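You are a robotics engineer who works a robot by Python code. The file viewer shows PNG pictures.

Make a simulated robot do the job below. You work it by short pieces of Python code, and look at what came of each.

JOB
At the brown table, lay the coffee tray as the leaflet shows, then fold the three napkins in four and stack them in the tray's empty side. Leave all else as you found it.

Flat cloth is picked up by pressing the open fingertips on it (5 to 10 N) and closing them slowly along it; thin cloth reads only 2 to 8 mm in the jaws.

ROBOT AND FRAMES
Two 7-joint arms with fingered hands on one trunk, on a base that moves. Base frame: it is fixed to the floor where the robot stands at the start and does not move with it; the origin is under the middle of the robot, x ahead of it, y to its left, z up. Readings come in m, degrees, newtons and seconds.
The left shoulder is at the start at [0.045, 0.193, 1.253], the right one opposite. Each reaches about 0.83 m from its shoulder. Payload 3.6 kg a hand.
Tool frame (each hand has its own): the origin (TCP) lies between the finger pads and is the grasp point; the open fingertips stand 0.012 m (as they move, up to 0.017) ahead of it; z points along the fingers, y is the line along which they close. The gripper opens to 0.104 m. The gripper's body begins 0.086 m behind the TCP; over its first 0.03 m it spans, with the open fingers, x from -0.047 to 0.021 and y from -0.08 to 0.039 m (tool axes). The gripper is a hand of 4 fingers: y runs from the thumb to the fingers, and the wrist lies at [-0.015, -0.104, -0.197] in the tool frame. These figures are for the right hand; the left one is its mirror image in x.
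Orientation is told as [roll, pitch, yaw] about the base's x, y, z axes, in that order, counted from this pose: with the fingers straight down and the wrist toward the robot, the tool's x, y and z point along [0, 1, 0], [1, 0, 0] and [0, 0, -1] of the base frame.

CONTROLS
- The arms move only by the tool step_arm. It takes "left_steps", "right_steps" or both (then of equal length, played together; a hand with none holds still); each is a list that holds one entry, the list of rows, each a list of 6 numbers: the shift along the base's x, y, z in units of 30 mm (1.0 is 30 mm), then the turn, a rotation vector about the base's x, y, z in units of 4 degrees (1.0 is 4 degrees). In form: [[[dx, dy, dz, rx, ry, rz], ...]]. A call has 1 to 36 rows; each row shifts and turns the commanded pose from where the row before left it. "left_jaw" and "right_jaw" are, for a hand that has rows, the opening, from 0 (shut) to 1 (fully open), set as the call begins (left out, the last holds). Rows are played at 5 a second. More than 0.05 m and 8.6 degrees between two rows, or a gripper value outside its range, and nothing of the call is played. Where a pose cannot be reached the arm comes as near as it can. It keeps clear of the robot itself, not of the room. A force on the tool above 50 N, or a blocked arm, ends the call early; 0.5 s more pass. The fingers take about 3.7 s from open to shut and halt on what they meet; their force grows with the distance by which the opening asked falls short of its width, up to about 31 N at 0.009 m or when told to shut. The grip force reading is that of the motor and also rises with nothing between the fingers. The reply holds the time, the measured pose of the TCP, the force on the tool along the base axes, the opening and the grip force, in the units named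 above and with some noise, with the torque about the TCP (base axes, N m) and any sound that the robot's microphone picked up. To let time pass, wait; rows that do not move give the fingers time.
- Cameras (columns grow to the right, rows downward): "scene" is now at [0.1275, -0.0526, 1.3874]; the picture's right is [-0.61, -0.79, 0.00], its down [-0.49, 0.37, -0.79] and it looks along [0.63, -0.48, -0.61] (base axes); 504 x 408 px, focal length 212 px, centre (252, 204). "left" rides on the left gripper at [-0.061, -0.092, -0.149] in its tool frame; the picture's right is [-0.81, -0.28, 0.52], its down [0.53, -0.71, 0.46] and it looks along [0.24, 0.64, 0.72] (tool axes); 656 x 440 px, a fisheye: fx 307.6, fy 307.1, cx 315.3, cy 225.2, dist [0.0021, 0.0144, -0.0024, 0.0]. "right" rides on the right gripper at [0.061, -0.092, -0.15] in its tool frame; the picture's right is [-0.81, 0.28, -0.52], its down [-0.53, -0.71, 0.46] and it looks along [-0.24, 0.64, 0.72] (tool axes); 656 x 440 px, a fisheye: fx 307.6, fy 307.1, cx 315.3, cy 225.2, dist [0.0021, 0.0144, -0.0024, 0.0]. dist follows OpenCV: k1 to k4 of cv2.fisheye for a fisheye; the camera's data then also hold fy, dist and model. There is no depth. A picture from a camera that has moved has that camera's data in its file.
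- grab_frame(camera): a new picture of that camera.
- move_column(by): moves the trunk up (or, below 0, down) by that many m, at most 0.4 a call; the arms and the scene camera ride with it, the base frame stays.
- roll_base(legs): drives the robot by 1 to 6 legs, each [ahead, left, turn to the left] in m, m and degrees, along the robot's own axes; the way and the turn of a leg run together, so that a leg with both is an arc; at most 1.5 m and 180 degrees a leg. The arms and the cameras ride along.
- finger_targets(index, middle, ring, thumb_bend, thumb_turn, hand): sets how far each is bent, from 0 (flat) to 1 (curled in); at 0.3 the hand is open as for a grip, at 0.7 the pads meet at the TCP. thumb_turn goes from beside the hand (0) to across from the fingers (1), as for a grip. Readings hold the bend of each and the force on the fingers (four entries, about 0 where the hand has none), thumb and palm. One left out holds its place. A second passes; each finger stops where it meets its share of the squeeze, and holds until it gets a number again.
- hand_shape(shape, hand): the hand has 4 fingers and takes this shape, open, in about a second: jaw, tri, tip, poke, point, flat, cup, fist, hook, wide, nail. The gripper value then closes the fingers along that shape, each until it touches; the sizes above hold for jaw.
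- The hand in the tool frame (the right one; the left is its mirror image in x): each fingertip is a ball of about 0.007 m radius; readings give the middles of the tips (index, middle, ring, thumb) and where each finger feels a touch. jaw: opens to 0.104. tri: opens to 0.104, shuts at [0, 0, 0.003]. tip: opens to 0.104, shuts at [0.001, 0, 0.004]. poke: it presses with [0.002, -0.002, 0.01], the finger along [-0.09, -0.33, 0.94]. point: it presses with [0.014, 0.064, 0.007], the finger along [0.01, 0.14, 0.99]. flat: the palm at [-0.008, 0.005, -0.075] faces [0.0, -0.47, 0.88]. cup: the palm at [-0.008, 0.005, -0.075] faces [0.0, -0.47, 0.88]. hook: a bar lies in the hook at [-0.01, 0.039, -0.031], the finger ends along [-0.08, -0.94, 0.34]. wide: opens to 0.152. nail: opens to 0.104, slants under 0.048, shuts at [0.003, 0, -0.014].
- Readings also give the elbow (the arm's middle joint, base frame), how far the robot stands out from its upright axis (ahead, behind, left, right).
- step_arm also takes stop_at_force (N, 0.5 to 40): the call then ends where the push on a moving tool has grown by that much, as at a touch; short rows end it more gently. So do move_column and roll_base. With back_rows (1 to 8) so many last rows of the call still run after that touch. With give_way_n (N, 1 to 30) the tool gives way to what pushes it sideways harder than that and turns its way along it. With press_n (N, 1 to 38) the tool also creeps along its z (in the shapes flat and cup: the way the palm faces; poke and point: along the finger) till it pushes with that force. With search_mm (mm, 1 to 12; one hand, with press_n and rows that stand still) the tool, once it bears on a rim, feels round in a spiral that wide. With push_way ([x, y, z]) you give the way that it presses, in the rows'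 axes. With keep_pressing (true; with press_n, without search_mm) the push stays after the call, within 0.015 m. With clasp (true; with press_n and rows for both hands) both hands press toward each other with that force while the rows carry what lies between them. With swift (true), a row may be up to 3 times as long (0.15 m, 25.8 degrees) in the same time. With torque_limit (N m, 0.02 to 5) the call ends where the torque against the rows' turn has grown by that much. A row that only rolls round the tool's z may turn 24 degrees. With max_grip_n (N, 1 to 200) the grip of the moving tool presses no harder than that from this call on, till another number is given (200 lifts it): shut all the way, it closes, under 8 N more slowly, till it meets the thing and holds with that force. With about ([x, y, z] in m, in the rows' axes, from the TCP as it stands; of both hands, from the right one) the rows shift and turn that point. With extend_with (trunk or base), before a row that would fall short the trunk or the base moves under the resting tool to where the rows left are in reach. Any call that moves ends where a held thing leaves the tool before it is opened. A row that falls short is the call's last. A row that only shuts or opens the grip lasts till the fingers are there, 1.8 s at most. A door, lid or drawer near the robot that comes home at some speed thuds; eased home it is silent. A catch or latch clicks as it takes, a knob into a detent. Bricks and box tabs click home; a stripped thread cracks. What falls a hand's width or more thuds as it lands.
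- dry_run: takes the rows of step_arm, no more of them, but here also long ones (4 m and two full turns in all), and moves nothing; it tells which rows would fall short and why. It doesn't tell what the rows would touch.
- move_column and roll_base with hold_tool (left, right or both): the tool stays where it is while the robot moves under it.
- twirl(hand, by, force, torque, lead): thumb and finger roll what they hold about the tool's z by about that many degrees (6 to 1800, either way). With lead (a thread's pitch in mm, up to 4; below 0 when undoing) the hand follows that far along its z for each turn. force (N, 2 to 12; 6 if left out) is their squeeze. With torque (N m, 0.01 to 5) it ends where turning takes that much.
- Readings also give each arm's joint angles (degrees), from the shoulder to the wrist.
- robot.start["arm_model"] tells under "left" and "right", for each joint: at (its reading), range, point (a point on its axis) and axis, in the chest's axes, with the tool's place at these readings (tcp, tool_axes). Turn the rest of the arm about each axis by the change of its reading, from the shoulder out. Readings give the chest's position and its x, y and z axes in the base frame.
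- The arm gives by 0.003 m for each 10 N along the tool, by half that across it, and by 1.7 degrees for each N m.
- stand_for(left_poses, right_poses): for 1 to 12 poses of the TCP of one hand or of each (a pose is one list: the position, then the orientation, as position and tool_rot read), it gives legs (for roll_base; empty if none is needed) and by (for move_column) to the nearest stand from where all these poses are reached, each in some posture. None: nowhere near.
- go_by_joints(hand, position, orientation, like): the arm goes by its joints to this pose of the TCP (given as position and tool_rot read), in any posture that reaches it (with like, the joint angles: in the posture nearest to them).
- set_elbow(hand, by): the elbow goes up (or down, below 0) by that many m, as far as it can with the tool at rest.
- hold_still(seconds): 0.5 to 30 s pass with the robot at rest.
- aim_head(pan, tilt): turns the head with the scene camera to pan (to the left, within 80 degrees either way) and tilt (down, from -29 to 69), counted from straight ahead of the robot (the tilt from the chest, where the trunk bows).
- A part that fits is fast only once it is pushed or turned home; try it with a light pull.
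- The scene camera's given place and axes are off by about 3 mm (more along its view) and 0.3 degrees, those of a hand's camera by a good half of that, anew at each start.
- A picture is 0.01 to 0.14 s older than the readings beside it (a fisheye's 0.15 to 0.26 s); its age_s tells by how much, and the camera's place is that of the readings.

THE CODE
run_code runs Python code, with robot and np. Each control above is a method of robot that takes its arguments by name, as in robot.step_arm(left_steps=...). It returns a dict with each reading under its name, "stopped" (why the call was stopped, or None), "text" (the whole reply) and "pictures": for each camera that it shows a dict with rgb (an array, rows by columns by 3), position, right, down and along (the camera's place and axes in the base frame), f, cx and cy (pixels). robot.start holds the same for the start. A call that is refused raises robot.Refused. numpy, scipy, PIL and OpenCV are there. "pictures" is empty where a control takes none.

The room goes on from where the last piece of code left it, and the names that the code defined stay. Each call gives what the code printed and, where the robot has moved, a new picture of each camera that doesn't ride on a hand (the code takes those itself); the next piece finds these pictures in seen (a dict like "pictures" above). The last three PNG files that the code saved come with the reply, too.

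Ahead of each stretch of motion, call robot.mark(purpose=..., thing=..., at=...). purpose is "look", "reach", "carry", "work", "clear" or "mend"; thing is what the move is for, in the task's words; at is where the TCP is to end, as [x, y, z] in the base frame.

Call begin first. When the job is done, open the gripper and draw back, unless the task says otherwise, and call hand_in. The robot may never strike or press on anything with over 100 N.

Request:
begin()

```text
The code runs in /workdir/runs/start0.
time_s: 0.0
left_position: [0.4845, -0.0145, 0.9563]
left_tool_rot: [0.0, 0.0, 0.0]
left_ft_force: [0.0, 0.0, 0.0]
left_wrist_torque: [0.0, 0.0, 0.0]
left_width: 0.1038
left_finger_force: 0.0
left_shape: jaw
left_bend: [0.3, 0.3, 0.3, 0.3, 0.97]
left_finger forces: [0.0, 0.0, 0.1, 0.0, 0.0, 0.0]
left_fingertips: [[-0.0059, 0.0579, 0.0028], [0.0104, 0.0588, 0.0044], [0.0277, 0.0604, -0.0002], [0.0008, -0.0589, 0.0016]]
left_joint angles: [53.5, 6.2, -45.0, 108.4, 2.6, -102.1, 45.9]
left_elbow: [0.239, 0.206, 1.007]
right_position: [0.2915, -0.3729, 1.0179]
right_tool_rot: [0.0, 0.0, 0.0]
right_ft_force: [0.0, 0.0, 0.0]
right_wrist_torque: [0.0, 0.0, 0.0]
right_width: 0.1038
right_finger_force: 0.0
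right_shape: jaw
right_bend: [0.3, 0.3, 0.3, 0.3, 0.97]
right_finger forces: [0.1, 0.1, 0.1, 0.0, 0.1, 0.0]
right_fingertips: [[0.0061, 0.0583, 0.0032], [-0.011, 0.0591, 0.0042], [-0.0281, 0.059, -0.0005], [0.0, -0.0586, 0.0021]]
right_joint angles: [-8.5, 39.1, 50.2, 143.5, 60.3, -92.6, 8.7]
right_elbow: [-0.044, -0.407, 1.042]
trunk travel left (down, up): [-0.478, 0.058]
robot x, y, heading: [0.0039, 0.0044, -0.0]
stands out: [0.56, 0.26, 0.28, 0.48]
chest position: [0.0263, -0.0, 1.2595]
chest axes: [[0.9446, 0.0, -0.3282], [0.0, 1.0, 0.0], [0.3282, 0.0, 0.9446]]
head pan, tilt: [-37.5, 37.7]
at 0 s; pictures: scene
```

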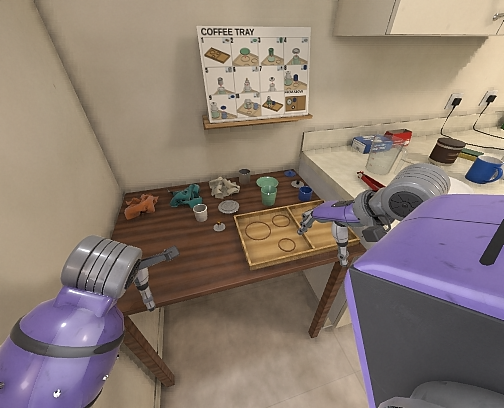

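```python
from PIL import Image
import json
print(robot.start.keys())
print(json.dumps(robot.start['arm_model'],default=str)[:3000])
def sv(p,name,scale=1,box=None):
    im=Image.fromarray(np.asarray(p['rgb']).astype(np.uint8))
    if box: im=im.crop(box)
    im=im.resize((int(im.width*scale),int(im.height*scale)),Image.LANCZOS)
    im.save(name)
r=robot.grab_frame(camera='scene'); print(r.keys()); s0=r['pictures']['scene']
print({k:v for k,v in s0.items() if k!='rgb'})
sv(s0,'a.png',3)
l=robot.grab_frame(camera='left')['pictures']['left']; sv(l,'l.png',2)
rr=robot.grab_frame(camera='right')['pictures']['right']; sv(rr,'r.png',2)
print({k:v for k,v in l.items() if k!='rgb'})
```

```text
dict_keys(['stopped', 'text', 'time_s', 'left_position', 'left_tool_rot', 'left_ft_force', 'left_wrist_torque', 'left_width', 'left_finger_force', 'left_shape', 'left_bend', 'left_finger forces', 'left_fingertips', 'left_joint angles', 'left_elbow', 'right_position', 'right_tool_rot', 'right_ft_force', 'right_wrist_torque', 'right_width', 'right_finger_force', 'right_shape', 'right_bend', 'right_finger forces', 'right_fingertips', 'right_joint angles', 'right_elbow', 'trunk travel left (down, up)', 'robot x, y, heading', 'stands out', 'chest position', 'chest axes', 'head pan, tilt', 'pictures', 'arm_model'])
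{"left": {"at": [53.54, 6.24, -45.02, 108.41, 2.62, -102.13, 45.85], "range": [[-66.0, 170.0], [-23.0, 147.0], [-147.0, 147.0], [2.0, 144.0], [-164.0, 164.0], [-115.0, 115.0], [-172.0, 172.0]], "point": [[0.02, 0.1246, 0.0], [0.02, 0.1926, 0.0], [0.0948, 0.2028, -0.0553], [0.2835, 0.206, -0.1691], [0.3289, 0.1379, -0.1177], [0.369, 0.0005, 0.016], [0.4147, 0.0005, -0.0146]], "axis": [[0.0, -1.0, 0.0], [0.5942, 0.0, 0.8043], [-0.7995, -0.1088, 0.5907], [-0.3585, -0.7027, -0.6146], [-0.2047, 0.7015, -0.6827], [-0.3997, -0.6965, -0.5959], [-0.8305, 0.0001, 0.557]], "slides": [false, false, false, false, false, false, false], "tcp": [0.5324, -0.0145, -0.136], "tool_axes": [[0.0001, 1.0, 0.0], [0.9446, 0.0, 0.3281], [0.3281, 0.0, -0.9446]]}, "right": {"at": [-8.52, 39.08, 50.24, 143.46, 60.3, -92.65, 8.7], "range": [[-66.0, 170.0], [-23.0, 147.0], [-147.0, 147.0], [2.0, 144.0], [-164.0, 164.0], [-115.0, 115.0], [-172.0, 172.0]], "point": [[0.02, -0.1246, 0.0], [0.02, -0.1926, 0.0], [0.0092, -0.2516, -0.0719], [0.0047, -0.4067, -0.2283], [0.0663, -0.4177, -0.1547], [0.1665, -0.3881, 0.0109], [0.2122, -0.388, -0.0197]], "axis": [[0.0, -1.0, 0.0], [-0.989, 0.0, 0.1481], [-0.115, -0.6304, -0.7677], [-0.7005, -0.4965, 0.5127], [0.5117, 0.1513, 0.8457], [0.085, -0.9885, 0.1253], [0.8304, 0.0008, -0.5572]], "slides": [false, false, false, false, false, false, false], "tcp": [0.3299, -0.3729, -0.1412], "tool_axes": [[-0.0007, 1.0, 0.0003], [0.9447, 0.0006, 0.3278], [0.3278, 0.0006, -0.9447]]}}
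dict_keys(['stopped', 'text', 'taken', 'pictures'])
{'position': array([ 0.1275, -0.0526,  1.3874]), 'right': array([-0.6083, -0.7937,  0.    ]), 'down': array([-0.4857,  0.3723, -0.7909]), 'along': array([ 0.6277, -0.4811, -0.612 ]), 'f': 212.0, 'cx': 252.0, 'cy': 204.0, 'age_s': 0.021}
{'position': array([ 0.3928, -0.0764,  1.1061]), 'right': array([-0.2768, -0.8097, -0.5175]), 'down': array([-0.713 ,  0.5341, -0.4543]), 'along': array([ 0.6443,  0.2433, -0.7251]), 'f': 307.6, 'cx': 315.3, 'cy': 225.2, 'fy': 307.1, 'dist': array([ 0.0021,  0.0144, -0.0024,  0.    ]), 'model': 'fisheye', 'age_s': 0.206}
at 0 s; pictures: a.png, l.png, r.png
```

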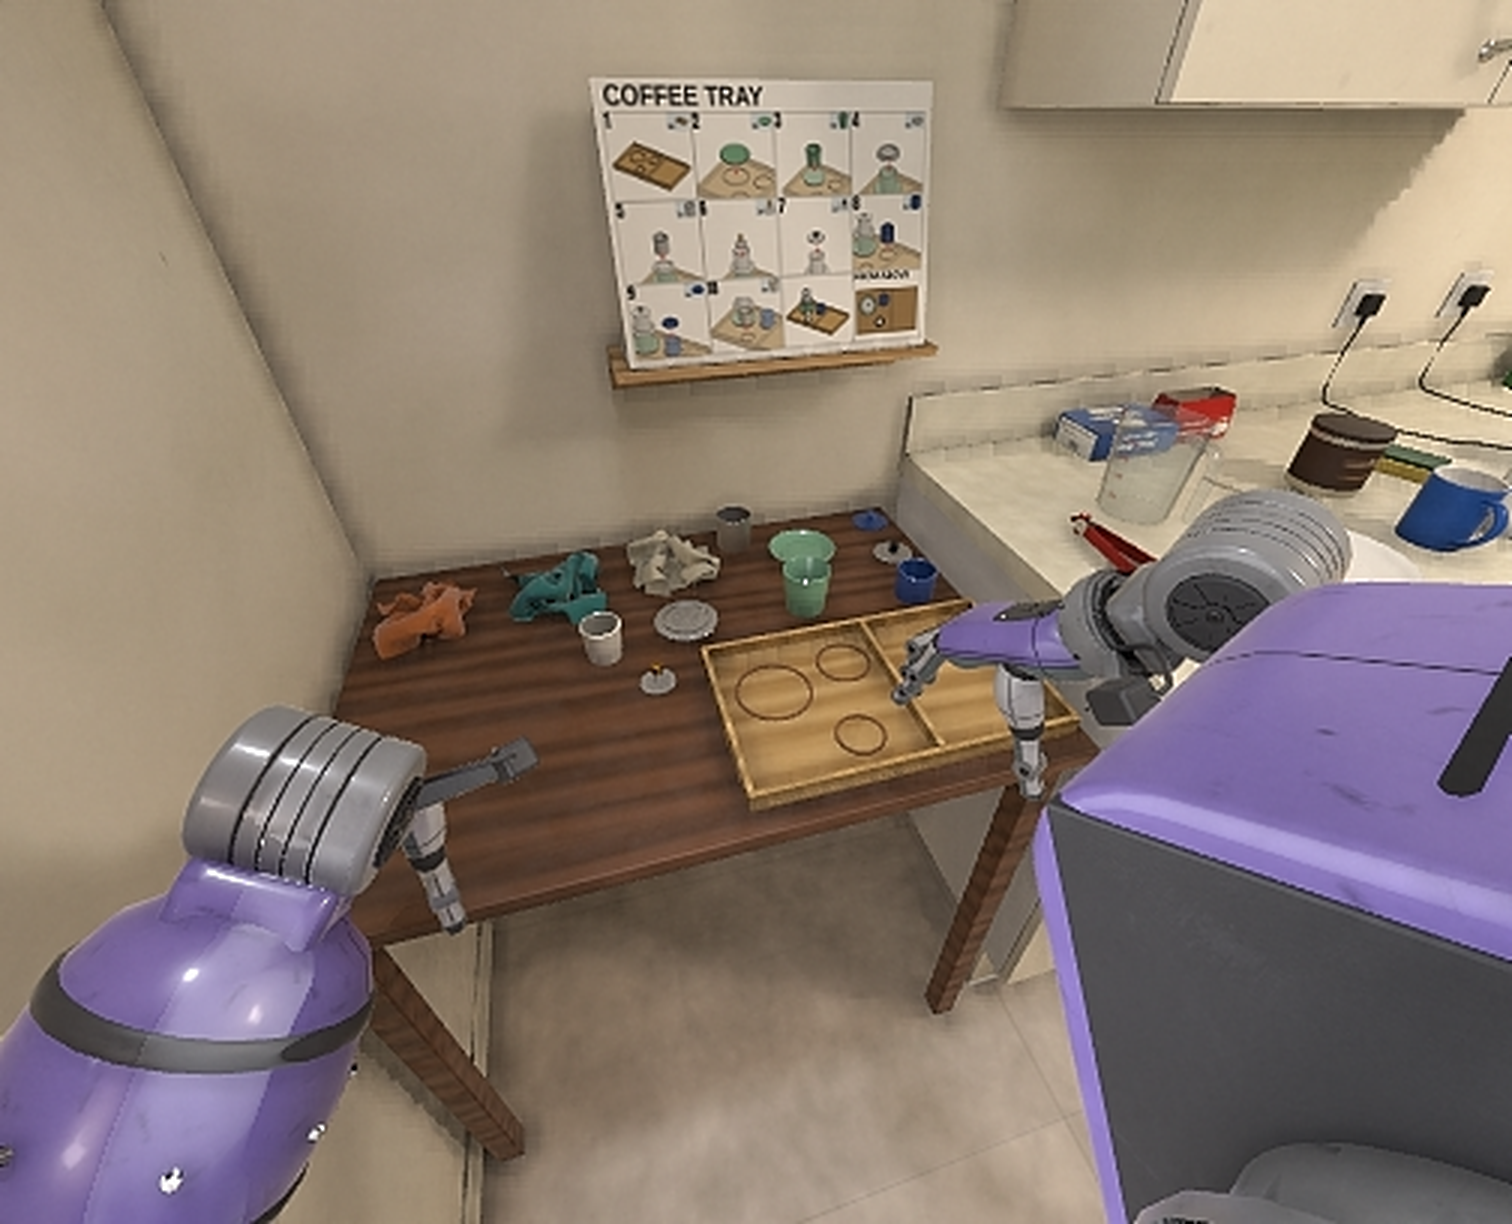

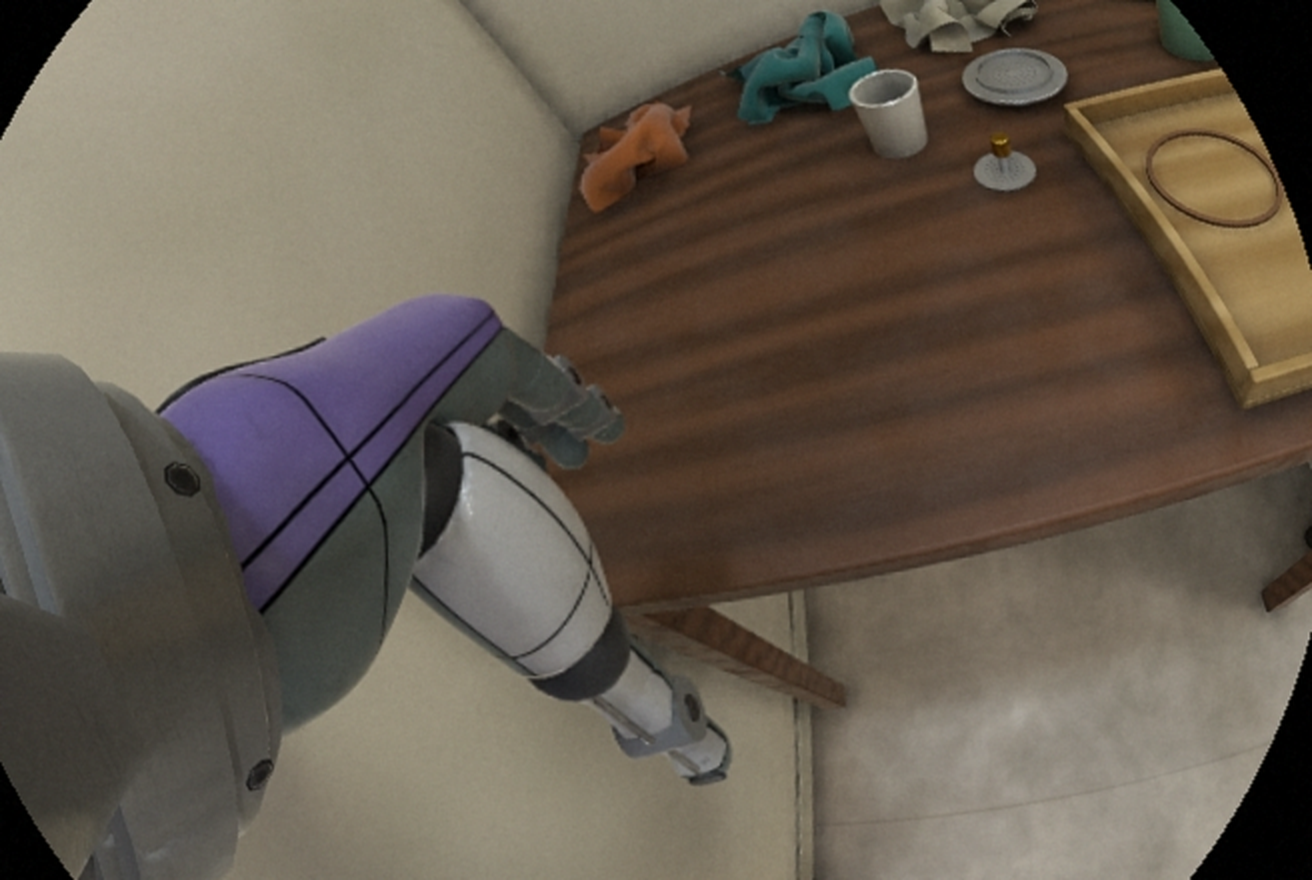

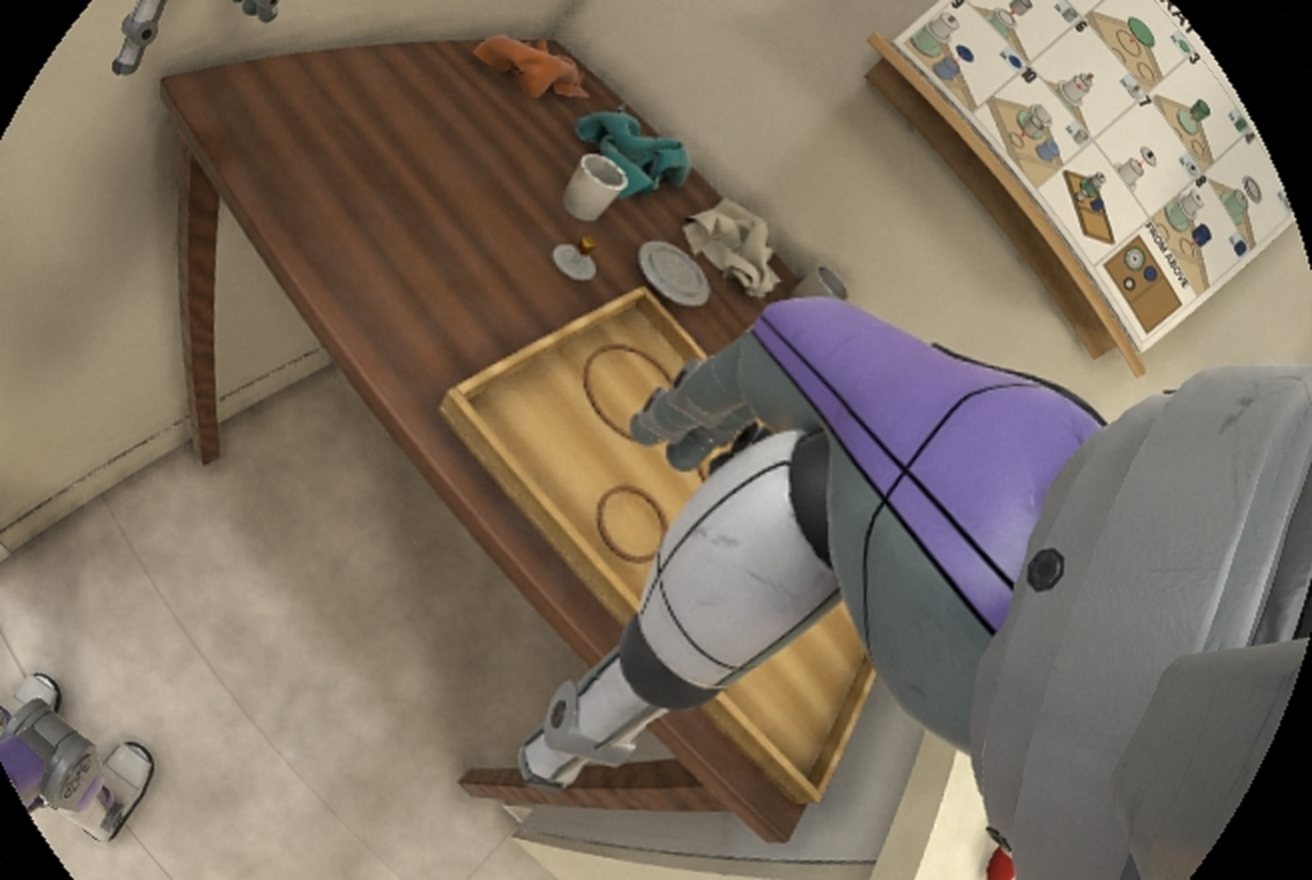

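```python
import cv2
from scipy.spatial.transform import Rotation as Rot
np.set_printoptions(precision=4,suppress=True,linewidth=150)
def ray(p,u,v):
    if p.get('model')=='fisheye':
        x=(u-p['cx'])/p['f']; y=(v-p['cy'])/p['fy']; td=np.hypot(x,y); k=p['dist']; t=td
        for _ in range(20):
            t=td/(1+k[0]*t**2+k[1]*t**4+k[2]*t**6+k[3]*t**8)
        s=np.sin(t)/max(td,1e-9); d=np.array([x*s,y*s,np.cos(t)])
    else:
        d=np.array([(u-p['cx'])/p['f'],(v-p['cy'])/p['f'],1.0])
    w=d[0]*np.array(p['right'])+d[1]*np.array(p['down'])+d[2]*np.array(p['along'])
    return np.array(p['position'],float),w/np.linalg.norm(w)
def proj(p,X):
    X=np.asarray(X,float); d=X-np.array(p['position'])
    x=d@np.array(p['right']); y=d@np.array(p['down']); z=d@np.array(p['along'])
    if p.get('model')=='fisheye':
        r=np.hypot(x,y); t=np.arctan2(r,z); k=p['dist']
        td=t*(1+k[0]*t**2+k[1]*t**4+k[2]*t**6+k[3]*t**8); s=td/np.maximum(r,1e-9)
        return np.stack([p['cx']+p['f']*x*s,p['cy']+p['fy']*y*s],-1)
    return np.stack([p['cx']+p['f']*x/z,p['cy']+p['f']*y/z],-1)
def onz(p,u,v,z):
    o,d=ray(p,u,v); return o+d*(z-o[2])/d[2]
def tri(*obs):
    A=np.zeros((3,3)); b=np.zeros(3); rs=[]
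    for p,u,v in obs:
        o,d=ray(p,u,v); M=np.eye(3)-np.outer(d,d); A+=M; b+=M@o; rs.append((o,M))
    X=np.linalg.solve(A,b); return X,[round(float(np.linalg.norm(M@(X-o))),4) for o,M in rs]
def grab(cam,n=1):
    ps=[robot.grab_frame(camera=cam)['pictures'][cam] for _ in range(n)]
    p=dict(ps[-1]); p['rgb']=np.mean([q['rgb'].astype(float) for q in ps],0).round().astype(np.uint8); return p
S0=grab('scene',8); L0=grab('left',8); R0=grab('right',8)
def P(u,v,s): return ((u+0.5)/s-0.5,(v+0.5)/s-0.5)
pts={'trayFL':((703,649),(1067,107),(645,288)),'trayNL':((752,796),(1250,379),(455,390)),'brass':((658,668),(1001,146),(587,245)),
'cupW':((601,625),(884,88),(603,173)),'plate':((686,619),(1014,75),(674,273)),'ring':((773,692),(1213,177),None),'tableFL':((374,580),(580,134),(553,41))}
for k,(a,b,c) in pts.items():
    o=[(S0,*P(*a,3)),(L0,*P(*b,2))]+([(R0,*P(*c,2))] if c else [])
    print(k,*tri(*o))
print('leaf',tri((S0,*P(922,344,3)),(R0,*P(1143,350,2))),tri((S0,*P(630,367,3)),(R0,*P(893,42,2))))
sv(S0,'a.png',10,(190,20,320,130))
sv(R0,'r.png',6,(425,0,656,195))
sv(S0,'b.png',7,(115,160,335,280))
```

```text
trayFL [ 0.6813 -0.3803  0.8307] [0.0051, 0.003, 0.0023]
trayNL [ 0.4583 -0.2927  0.8277] [0.0055, 0.0033, 0.0027]
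brass [ 0.6826 -0.3117  0.8323] [0.006, 0.0039, 0.0023]
cupW [ 0.7708 -0.2814  0.8605] [0.0055, 0.0032, 0.0032]
plate [ 0.766  -0.4062  0.813 ] [0.006, 0.0027, 0.0038]
ring [ 0.5841 -0.429   0.799 ] [0.0006, 0.0006]
tableFL [ 1.1513 -0.0699  0.8095] [0.0065, 0.0035, 0.0043]
leaf (array([ 0.7297, -0.8031,  1.1393]), [0.002, 0.002]) (array([ 0.8834, -0.4269,  1.1382]), [0.0031, 0.0031])
at 0 s; pictures: a.png, r.png, b.png
```

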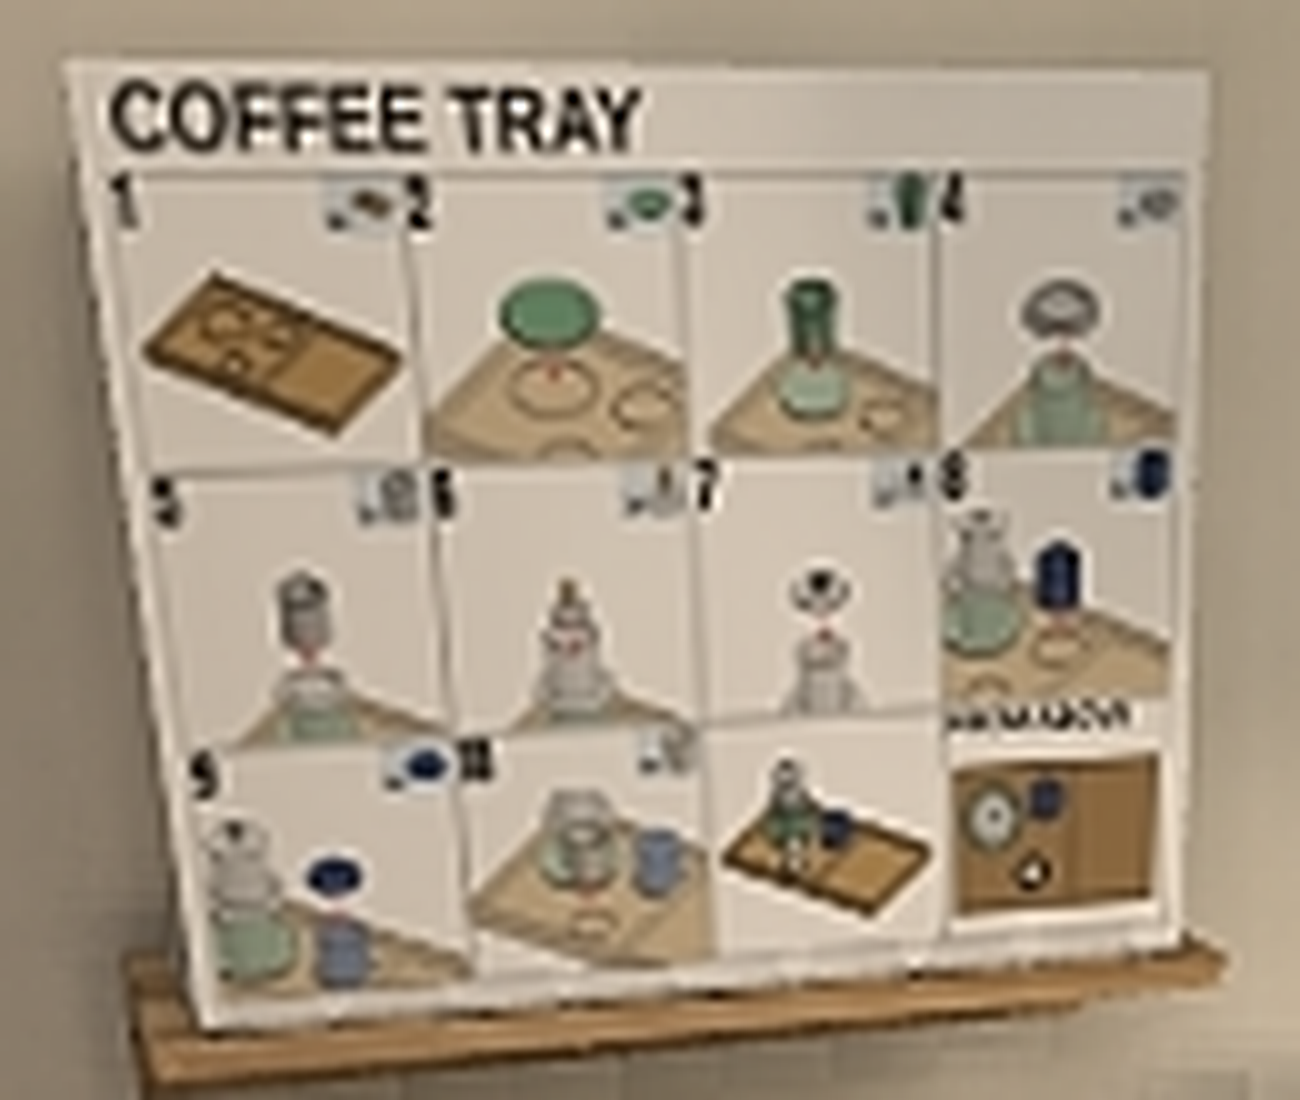

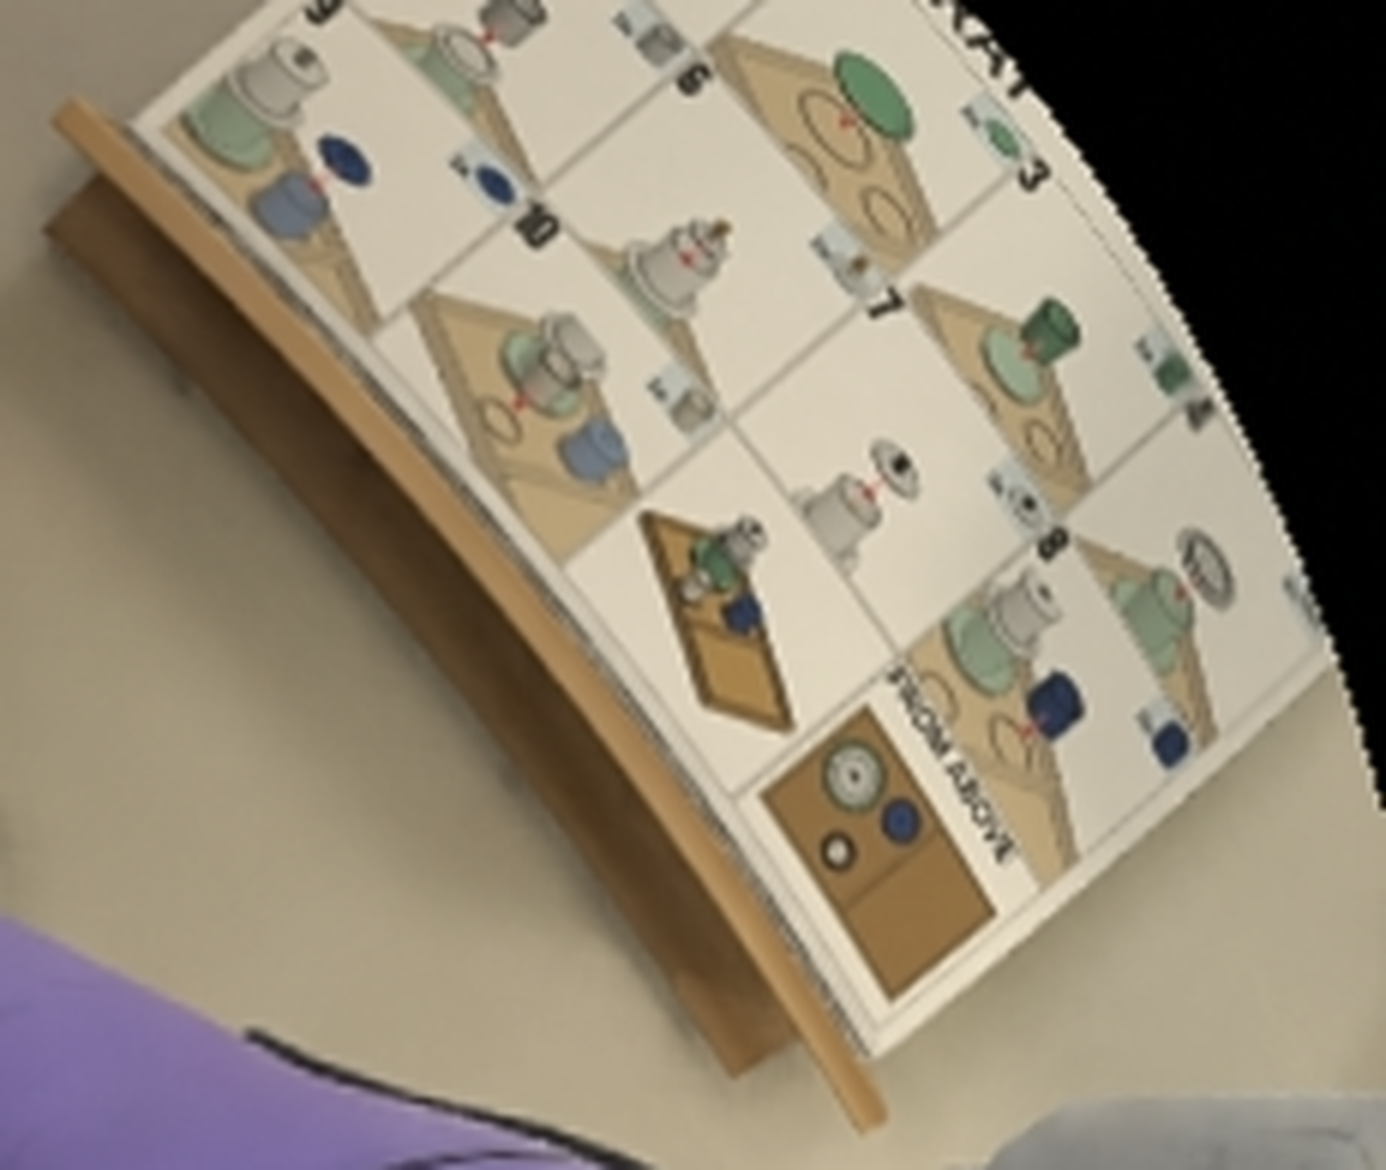

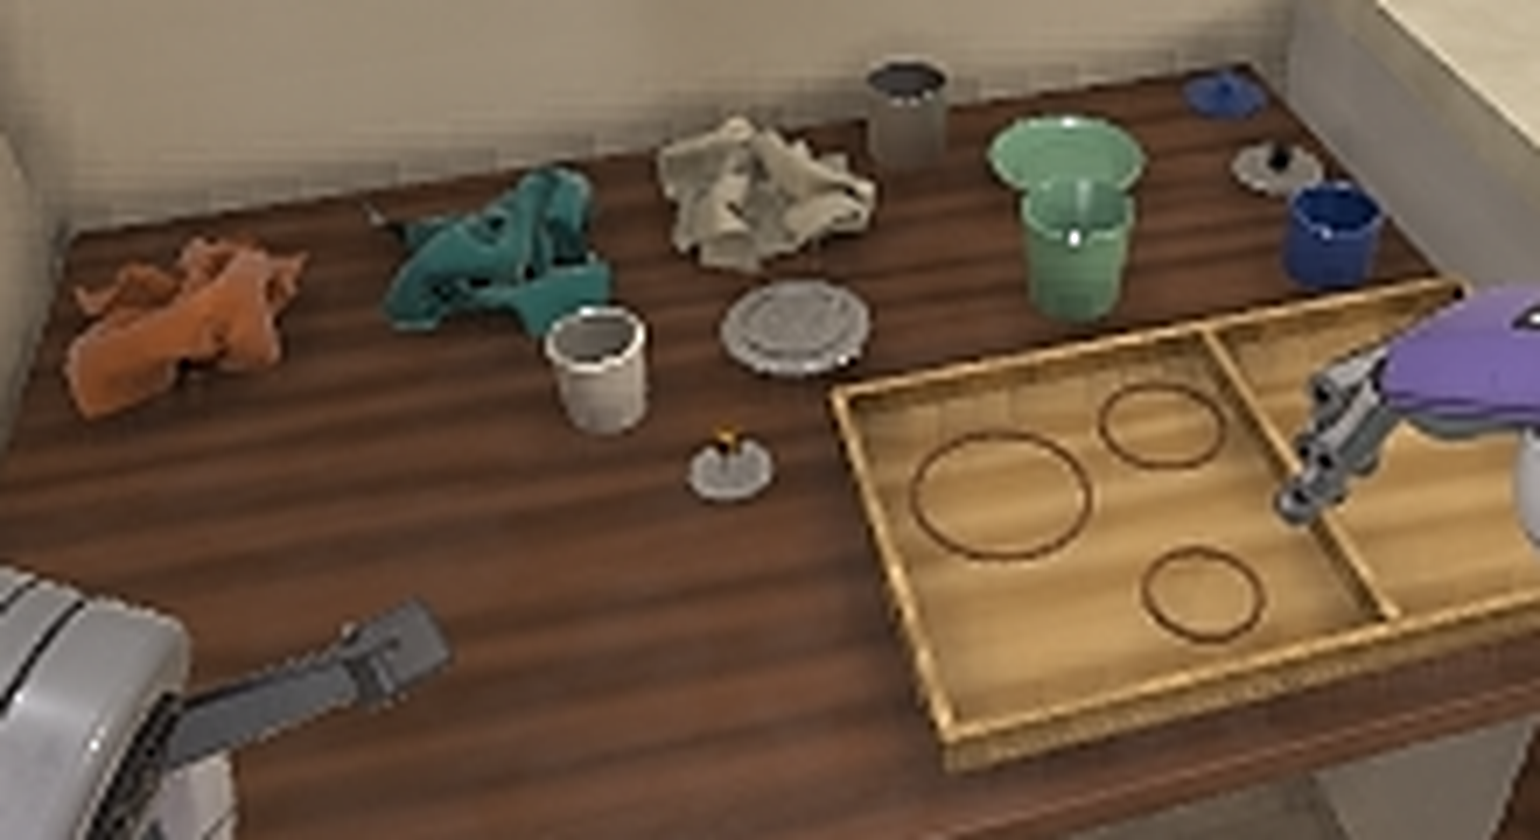

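```python
def warp(p,O,U,V,w,h,res):
    # O top-left 3D, U right dir, V down dir
    jj,ii=np.meshgrid(np.arange(int(w/res)),np.arange(int(h/res)))
    X=np.array(O)+jj[...,None]*res*np.array(U)+ii[...,None]*res*np.array(V)
    uv=proj(p,X.reshape(-1,3)).reshape(X.shape[0],X.shape[1],2).astype(np.float32)
    front=((X-np.array(p['position']))@np.array(p['along']))>0.01
    im=cv2.remap(np.ascontiguousarray(p['rgb']),uv[...,0],uv[...,1],cv2.INTER_CUBIC)
    im[~front]=0
    return im
TH=np.radians(-21.5)
def Rz(a): return np.array([[np.cos(a),-np.sin(a),0],[np.sin(a),np.cos(a),0],[0,0,1]])
def T2B(p): return Rz(TH)@np.array(p,float)
def B2T(p): return Rz(-TH)@np.array(p,float)
def top(p,z,a0,a1,b0,b1,res=0.001,grid=0.05,name=None):
    # table frame: a ahead, b left
    im=warp(p,T2B([a1,b1,z]),T2B([0,-1,0]),T2B([-1,0,0]),b1-b0,a1-a0,res)
    if grid:
        ov=im.copy()
        for a in np.arange(np.ceil(a0/grid)*grid,a1,grid):
            y=int(round((a1-a)/res)); cv2.line(ov,(0,y),(im.shape[1],y),(255,255,255),1)
        for b in np.arange(np.ceil(b0/grid)*grid,b1,grid):
            x=int(round((b1-b)/res)); cv2.line(ov,(x,0),(x,im.shape[0]),(255,255,255),1)
        im=cv2.addWeighted(im,0.75,ov,0.25,0)
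        for a in np.arange(np.ceil(a0/grid)*grid,a1,grid):
            y=int(round((a1-a)/res)); cv2.putText(im,'%.2f'%a,(0,y-2),0,0.42,(255,255,0),1)
        for b in np.arange(np.ceil(b0/grid)*grid,b1,grid):
            x=int(round((b1-b)/res)); cv2.putText(im,'%.2f'%b,(x-15,12),0,0.42,(255,255,0),1)
    if name: Image.fromarray(im).save(name)
    return im
top(S0,0.80,0.4,1.2,-0.7,0.5,name='a.png');top(L0,0.80,0.4,1.2,-0.7,0.5,name='l.png');top(R0,0.80,0.4,1.2,-0.7,0.5,name='r.png');
print(B2T(robot.start['left_position']),B2T(robot.start['right_position']))
```

```text
[0.4561 0.1641 0.9563] [ 0.4079 -0.2401  1.0179]
at 0 s; pictures: a.png, l.png, r.png
```

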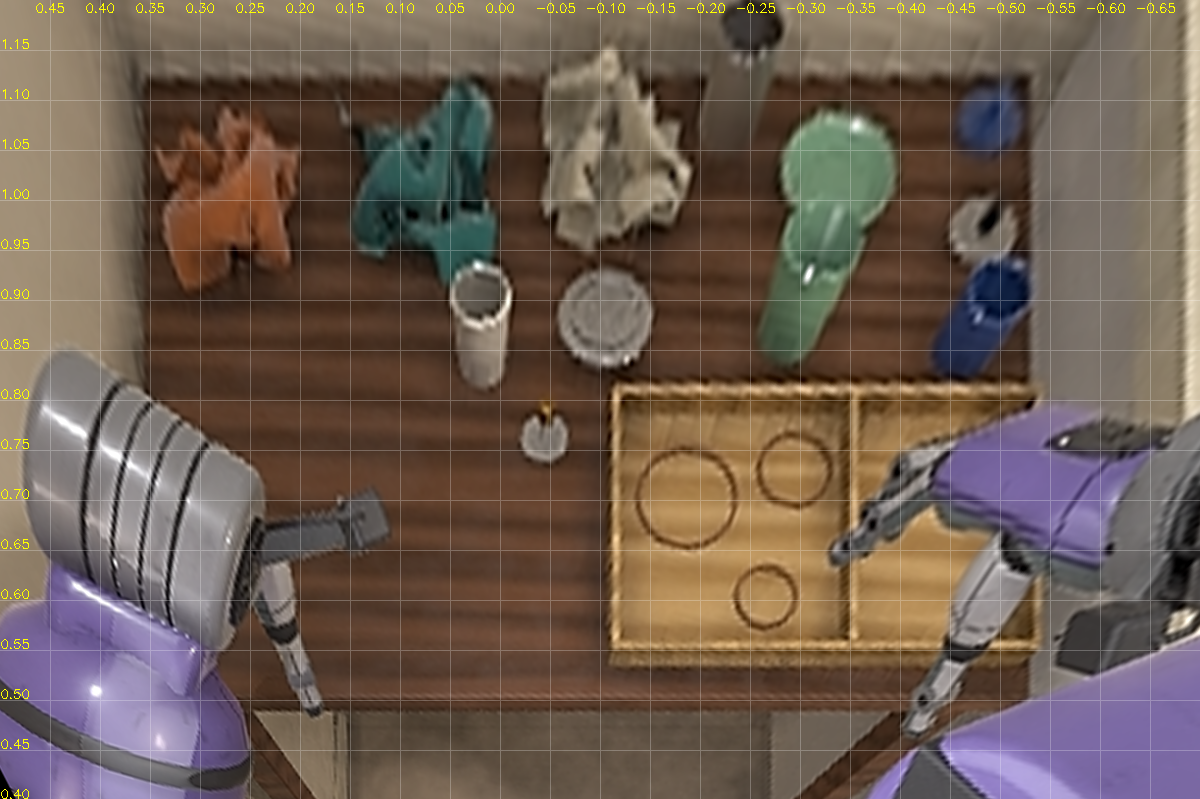

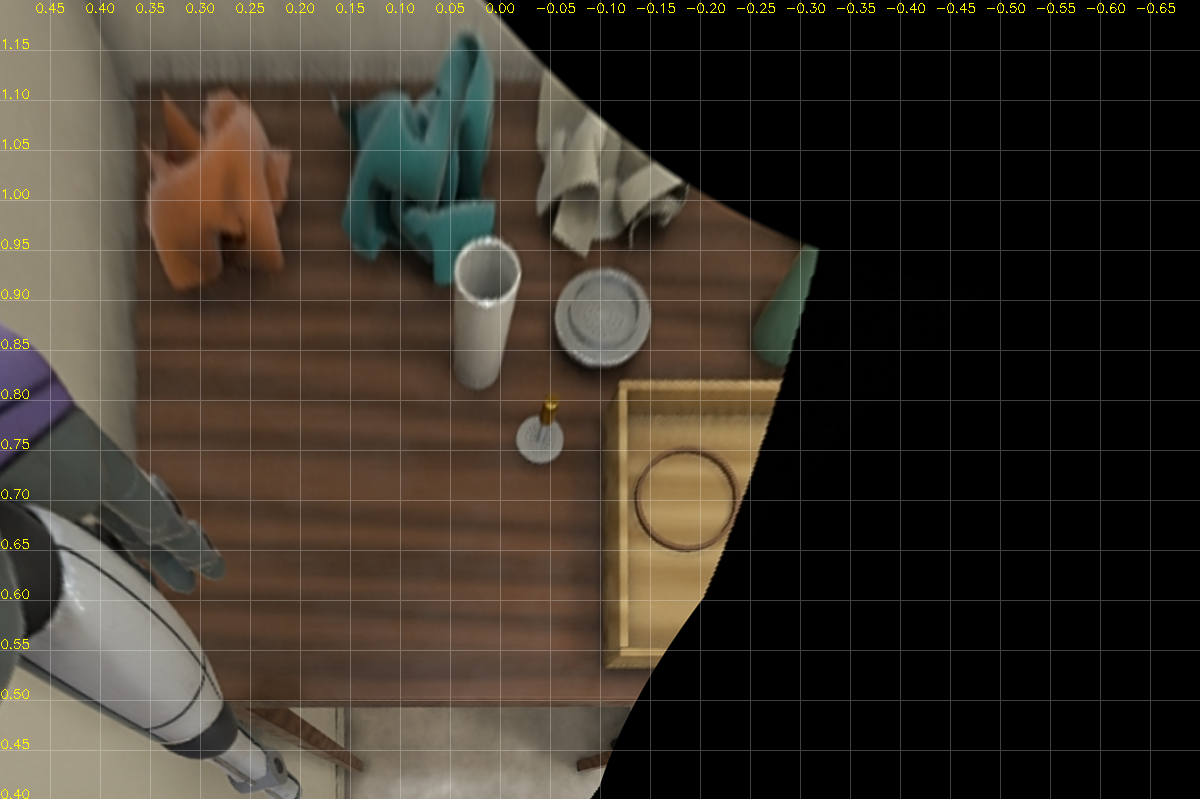

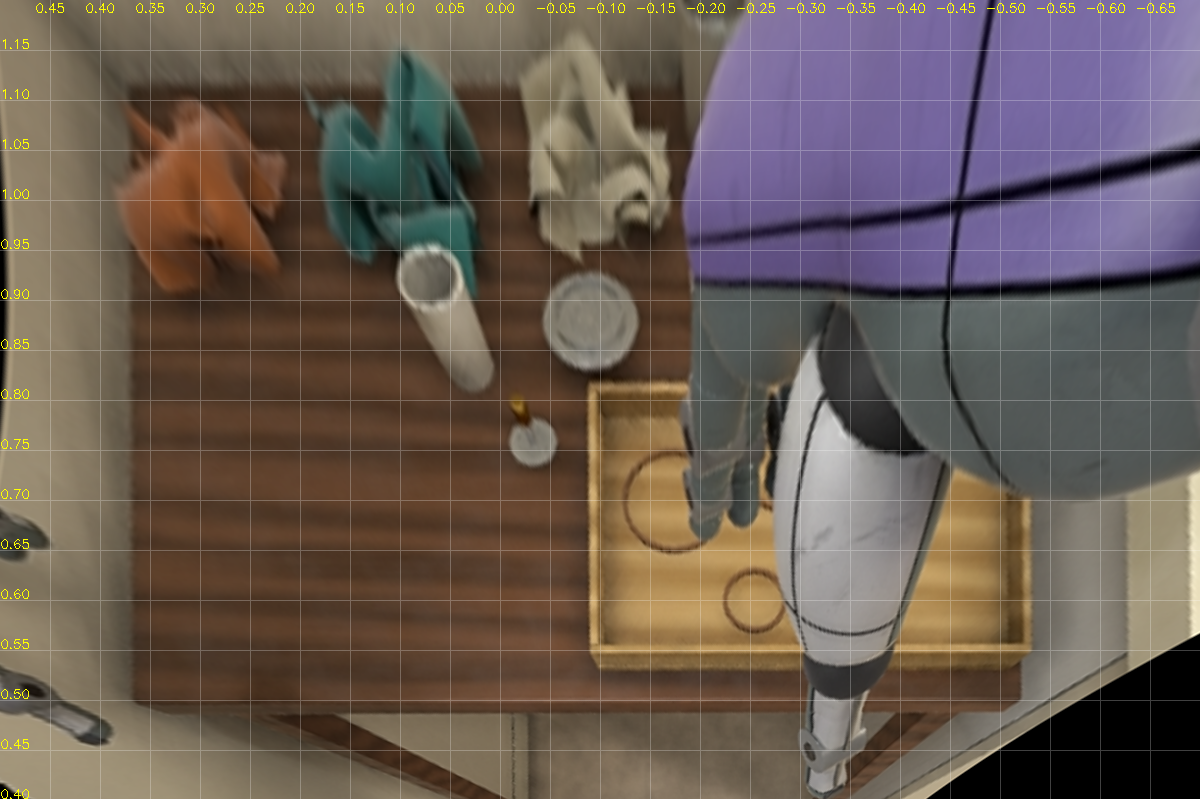

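```python
def pose(a,b,z,r=0,p=0,y=0):
    # table-frame position, table-frame rpy -> base list
    X=T2B([a,b,z]); return [float(X[0]),float(X[1]),float(X[2]),r,p,y+np.degrees(TH)]
for name,ps in {'saucer':[pose(1.025,-0.33,0.81)],'lid':[pose(1.075,-0.49,0.82)],'chamber':[pose(1.06,-0.23,0.85)],
  'all':[pose(1.025,-0.33,0.81),pose(1.075,-0.49,0.82),pose(1.06,-0.23,0.85),pose(0.70,-0.18,0.83),pose(0.70,-0.18,1.0),pose(0.6,-0.26,0.85)],
  'allp':[pose(1.025,-0.33,0.81,0,-15),pose(1.075,-0.49,0.82,0,-15),pose(1.06,-0.23,0.85,0,-15),pose(0.70,-0.18,0.83,0,-15),pose(0.70,-0.18,1.0,0,-15),pose(0.6,-0.26,0.85)]}.items():
    r=robot.stand_for(right_poses=ps); print(name,r['text'])
print(robot.start['text'])
```

```text
saucer legs: [[0.225, -0.225, 0.0]]
by: -0.2
lid legs: [[0.3, -0.3, 0.0]]
by: -0.2
chamber legs: [[0.3, -0.225, 0.0]]
by: -0.1
all legs: None
by: None
allp legs: [[0.0, -0.525, 0.0], [0.0, 0.0, 30.0]]
by: -0.3
time_s: 0.0
left_position: [0.4845, -0.0145, 0.9563]
left_tool_rot: [0.0, 0.0, 0.0]
left_ft_force: [0.0, 0.0, 0.0]
left_wrist_torque: [0.0, 0.0, 0.0]
left_width: 0.1038
left_finger_force: 0.0
left_shape: jaw
left_bend: [0.3, 0.3, 0.3, 0.3, 0.97]
left_finger forces: [0.0, 0.0, 0.1, 0.0, 0.0, 0.0]
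left_fingertips: [[-0.0059, 0.0579, 0.0028], [0.0104, 0.0588, 0.0044], [0.0277, 0.0604, -0.0002], [0.0008, -0.0589, 0.0016]]
left_joint angles: [53.5, 6.2, -45.0, 108.4, 2.6, -102.1, 45.9]
left_elbow: [0.239, 0.206, 1.007]
right_position: [0.2915, -0.3729, 1.0179]
right_tool_rot: [0.0, 0.0, 0.0]
right_ft_force: [0.0, 0.0, 0.0]
right_wrist_torque: [0.0, 0.0, 0.0]
right_width: 0.1038
right_finger_force: 0.0
right_shape: jaw
right_bend: [0.3, 0.3, 0.3, 0.3, 0.97]
right_finger forces: [0.1, 0.1, 0.1, 0.0, 0.1, 0.0]
right_fingertips: [[0.0061, 0.0583, 0.0032], [-0.011, 0.0591, 0.0042], [-0.0281, 0.059, -0.0005], [0.0, -0.0586, 0.0021]]
right_joint angles: [-8.5, 39.1, 50.2, 143.5, 60.3, -92.6, 8.7]
right_elbow: [-0.044, -0.407, 1.042]
trunk travel left (down, up): [-0.478, 0.058]
robot x, y, heading: [0.0039, 0.0044, -0.0]
stands out: [0.56, 0.26, 0.28, 0.48]
chest position: [0.0263, -0.0, 1.2595]
chest axes: [[0.9446, 0.0, -0.3282], [0.0, 1.0, 0.0], [0.3282, 0.0, 0.9446]]
head pan, tilt: [-37.5, 37.7]
at 0 s; pictures: scene
```

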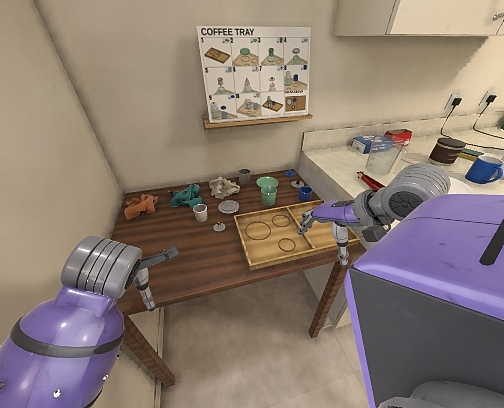

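```python
from scipy.optimize import least_squares
AM=robot.start['arm_model']
R00=np.array([[0,1,0],[1,0,0],[0,0,-1.]]).T
def rpy2R(rpy): return Rot.from_euler('xyz',rpy,degrees=True).as_matrix()@R00
def R2rpy(R): return Rot.from_matrix(R@R00.T).as_euler('xyz',degrees=True)
def fk(hand,q,full=False):
    m=AM[hand]; R=np.eye(3); t=np.zeros(3); pts=[]
    for i in range(7):
        ax=np.array(m['axis'][i]); ax=ax/np.linalg.norm(ax); p=np.array(m['point'][i])
        pts.append(R@p+t)
        Ri=Rot.from_rotvec(ax*np.radians(q[i]-m['at'][i])).as_matrix()
        t=t+R@(p-Ri@p); R=R@Ri
    X=R@np.array(m['tcp'])+t; A=R@np.array(m['tool_axes']).T
    return (X,A,np.array(pts)) if full else (X,A)
def chest(st): return np.array(st['chest position']),np.array(st['chest axes']).T
def ik(hand,X,A,C,q0=None,margin=3):
    cp,cR=C; Xc=cR.T@(np.array(X)-cp); Ac=cR.T@A
    m=AM[hand]; rg=np.array(m['range']); q0=np.array(m['at'] if q0 is None else q0,float)
    q0=np.clip(q0,rg[:,0]+margin+.01,rg[:,1]-margin-.01)
    def f(q):
        x,a=fk(hand,q); return np.r_[(x-Xc)*1000,Rot.from_matrix(a@Ac.T).as_rotvec()*200,(q-q0)*0.003]
    s=least_squares(f,q0,bounds=(rg[:,0]+margin,rg[:,1]-margin),max_nfev=60)
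    return s.x,np.linalg.norm(s.fun[:3]),np.degrees(np.linalg.norm(s.fun[3:6])/200)
st=robot.start
C=chest(st)
for h in ['left','right']:
    X,A,pts=fk(h,st[h+'_joint angles'],True); print(C[0]+C[1]@X,R2rpy(C[1]@A)); print(pts@C[1].T+C[0])
    print(np.linalg.norm(pts[3]-pts[1]),np.linalg.norm(pts[5]-pts[3]),np.linalg.norm(X-pts[5]))
print(B2T(onz(R0,*P(140,745,2),0.03)),onz(R0,*P(140,745,2),0.03),onz(R0,*P(50,678,2),0.03))
print('table leg',B2T(onz(R0,*P(207,463,2),0.0)),B2T(onz(R0,*P(462,785,2),0.0)))
sv(R0,'r.png',6,(0,300,130,440))
sv(S0,'a.png',5,(280,100,504,380))
```

```text
[ 0.4845 -0.0148  0.9562] [-0.0787  0.0154  0.0343]
[[0.0452 0.1246 1.2529]
 [0.0452 0.1926 1.2529]
 [0.0976 0.2027 1.1761]
 [0.2384 0.2058 1.0066]
 [0.2982 0.1377 1.0402]
 [0.3801 0.0004 1.1534]
 [0.4132 0.0003 1.1095]]
0.3133793545510294 0.28948663211985215 0.22367065241235642
[ 0.2918 -0.3726  1.018 ] [ 0.0149 -0.0405  0.1032]
[[ 0.0452 -0.1246  1.2529]
 [ 0.0452 -0.1926  1.2529]
 [ 0.0114 -0.2516  1.1886]
 [-0.0441 -0.4068  1.0423]
 [ 0.0383 -0.4177  1.0917]
 [ 0.1872 -0.3878  1.2152]
 [ 0.2204 -0.3877  1.1714]]
0.31335888369126363 0.28938182389362327 0.2237521173084179
[ 0.1212 -0.0503  0.03  ] [ 0.0943 -0.0912  0.03  ] [0.0943 0.1037 0.03  ]
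table leg [0.5251 0.3156 0.    ] [ 0.5225 -0.4703  0.    ]
at 0 s; pictures: r.png, a.png
```

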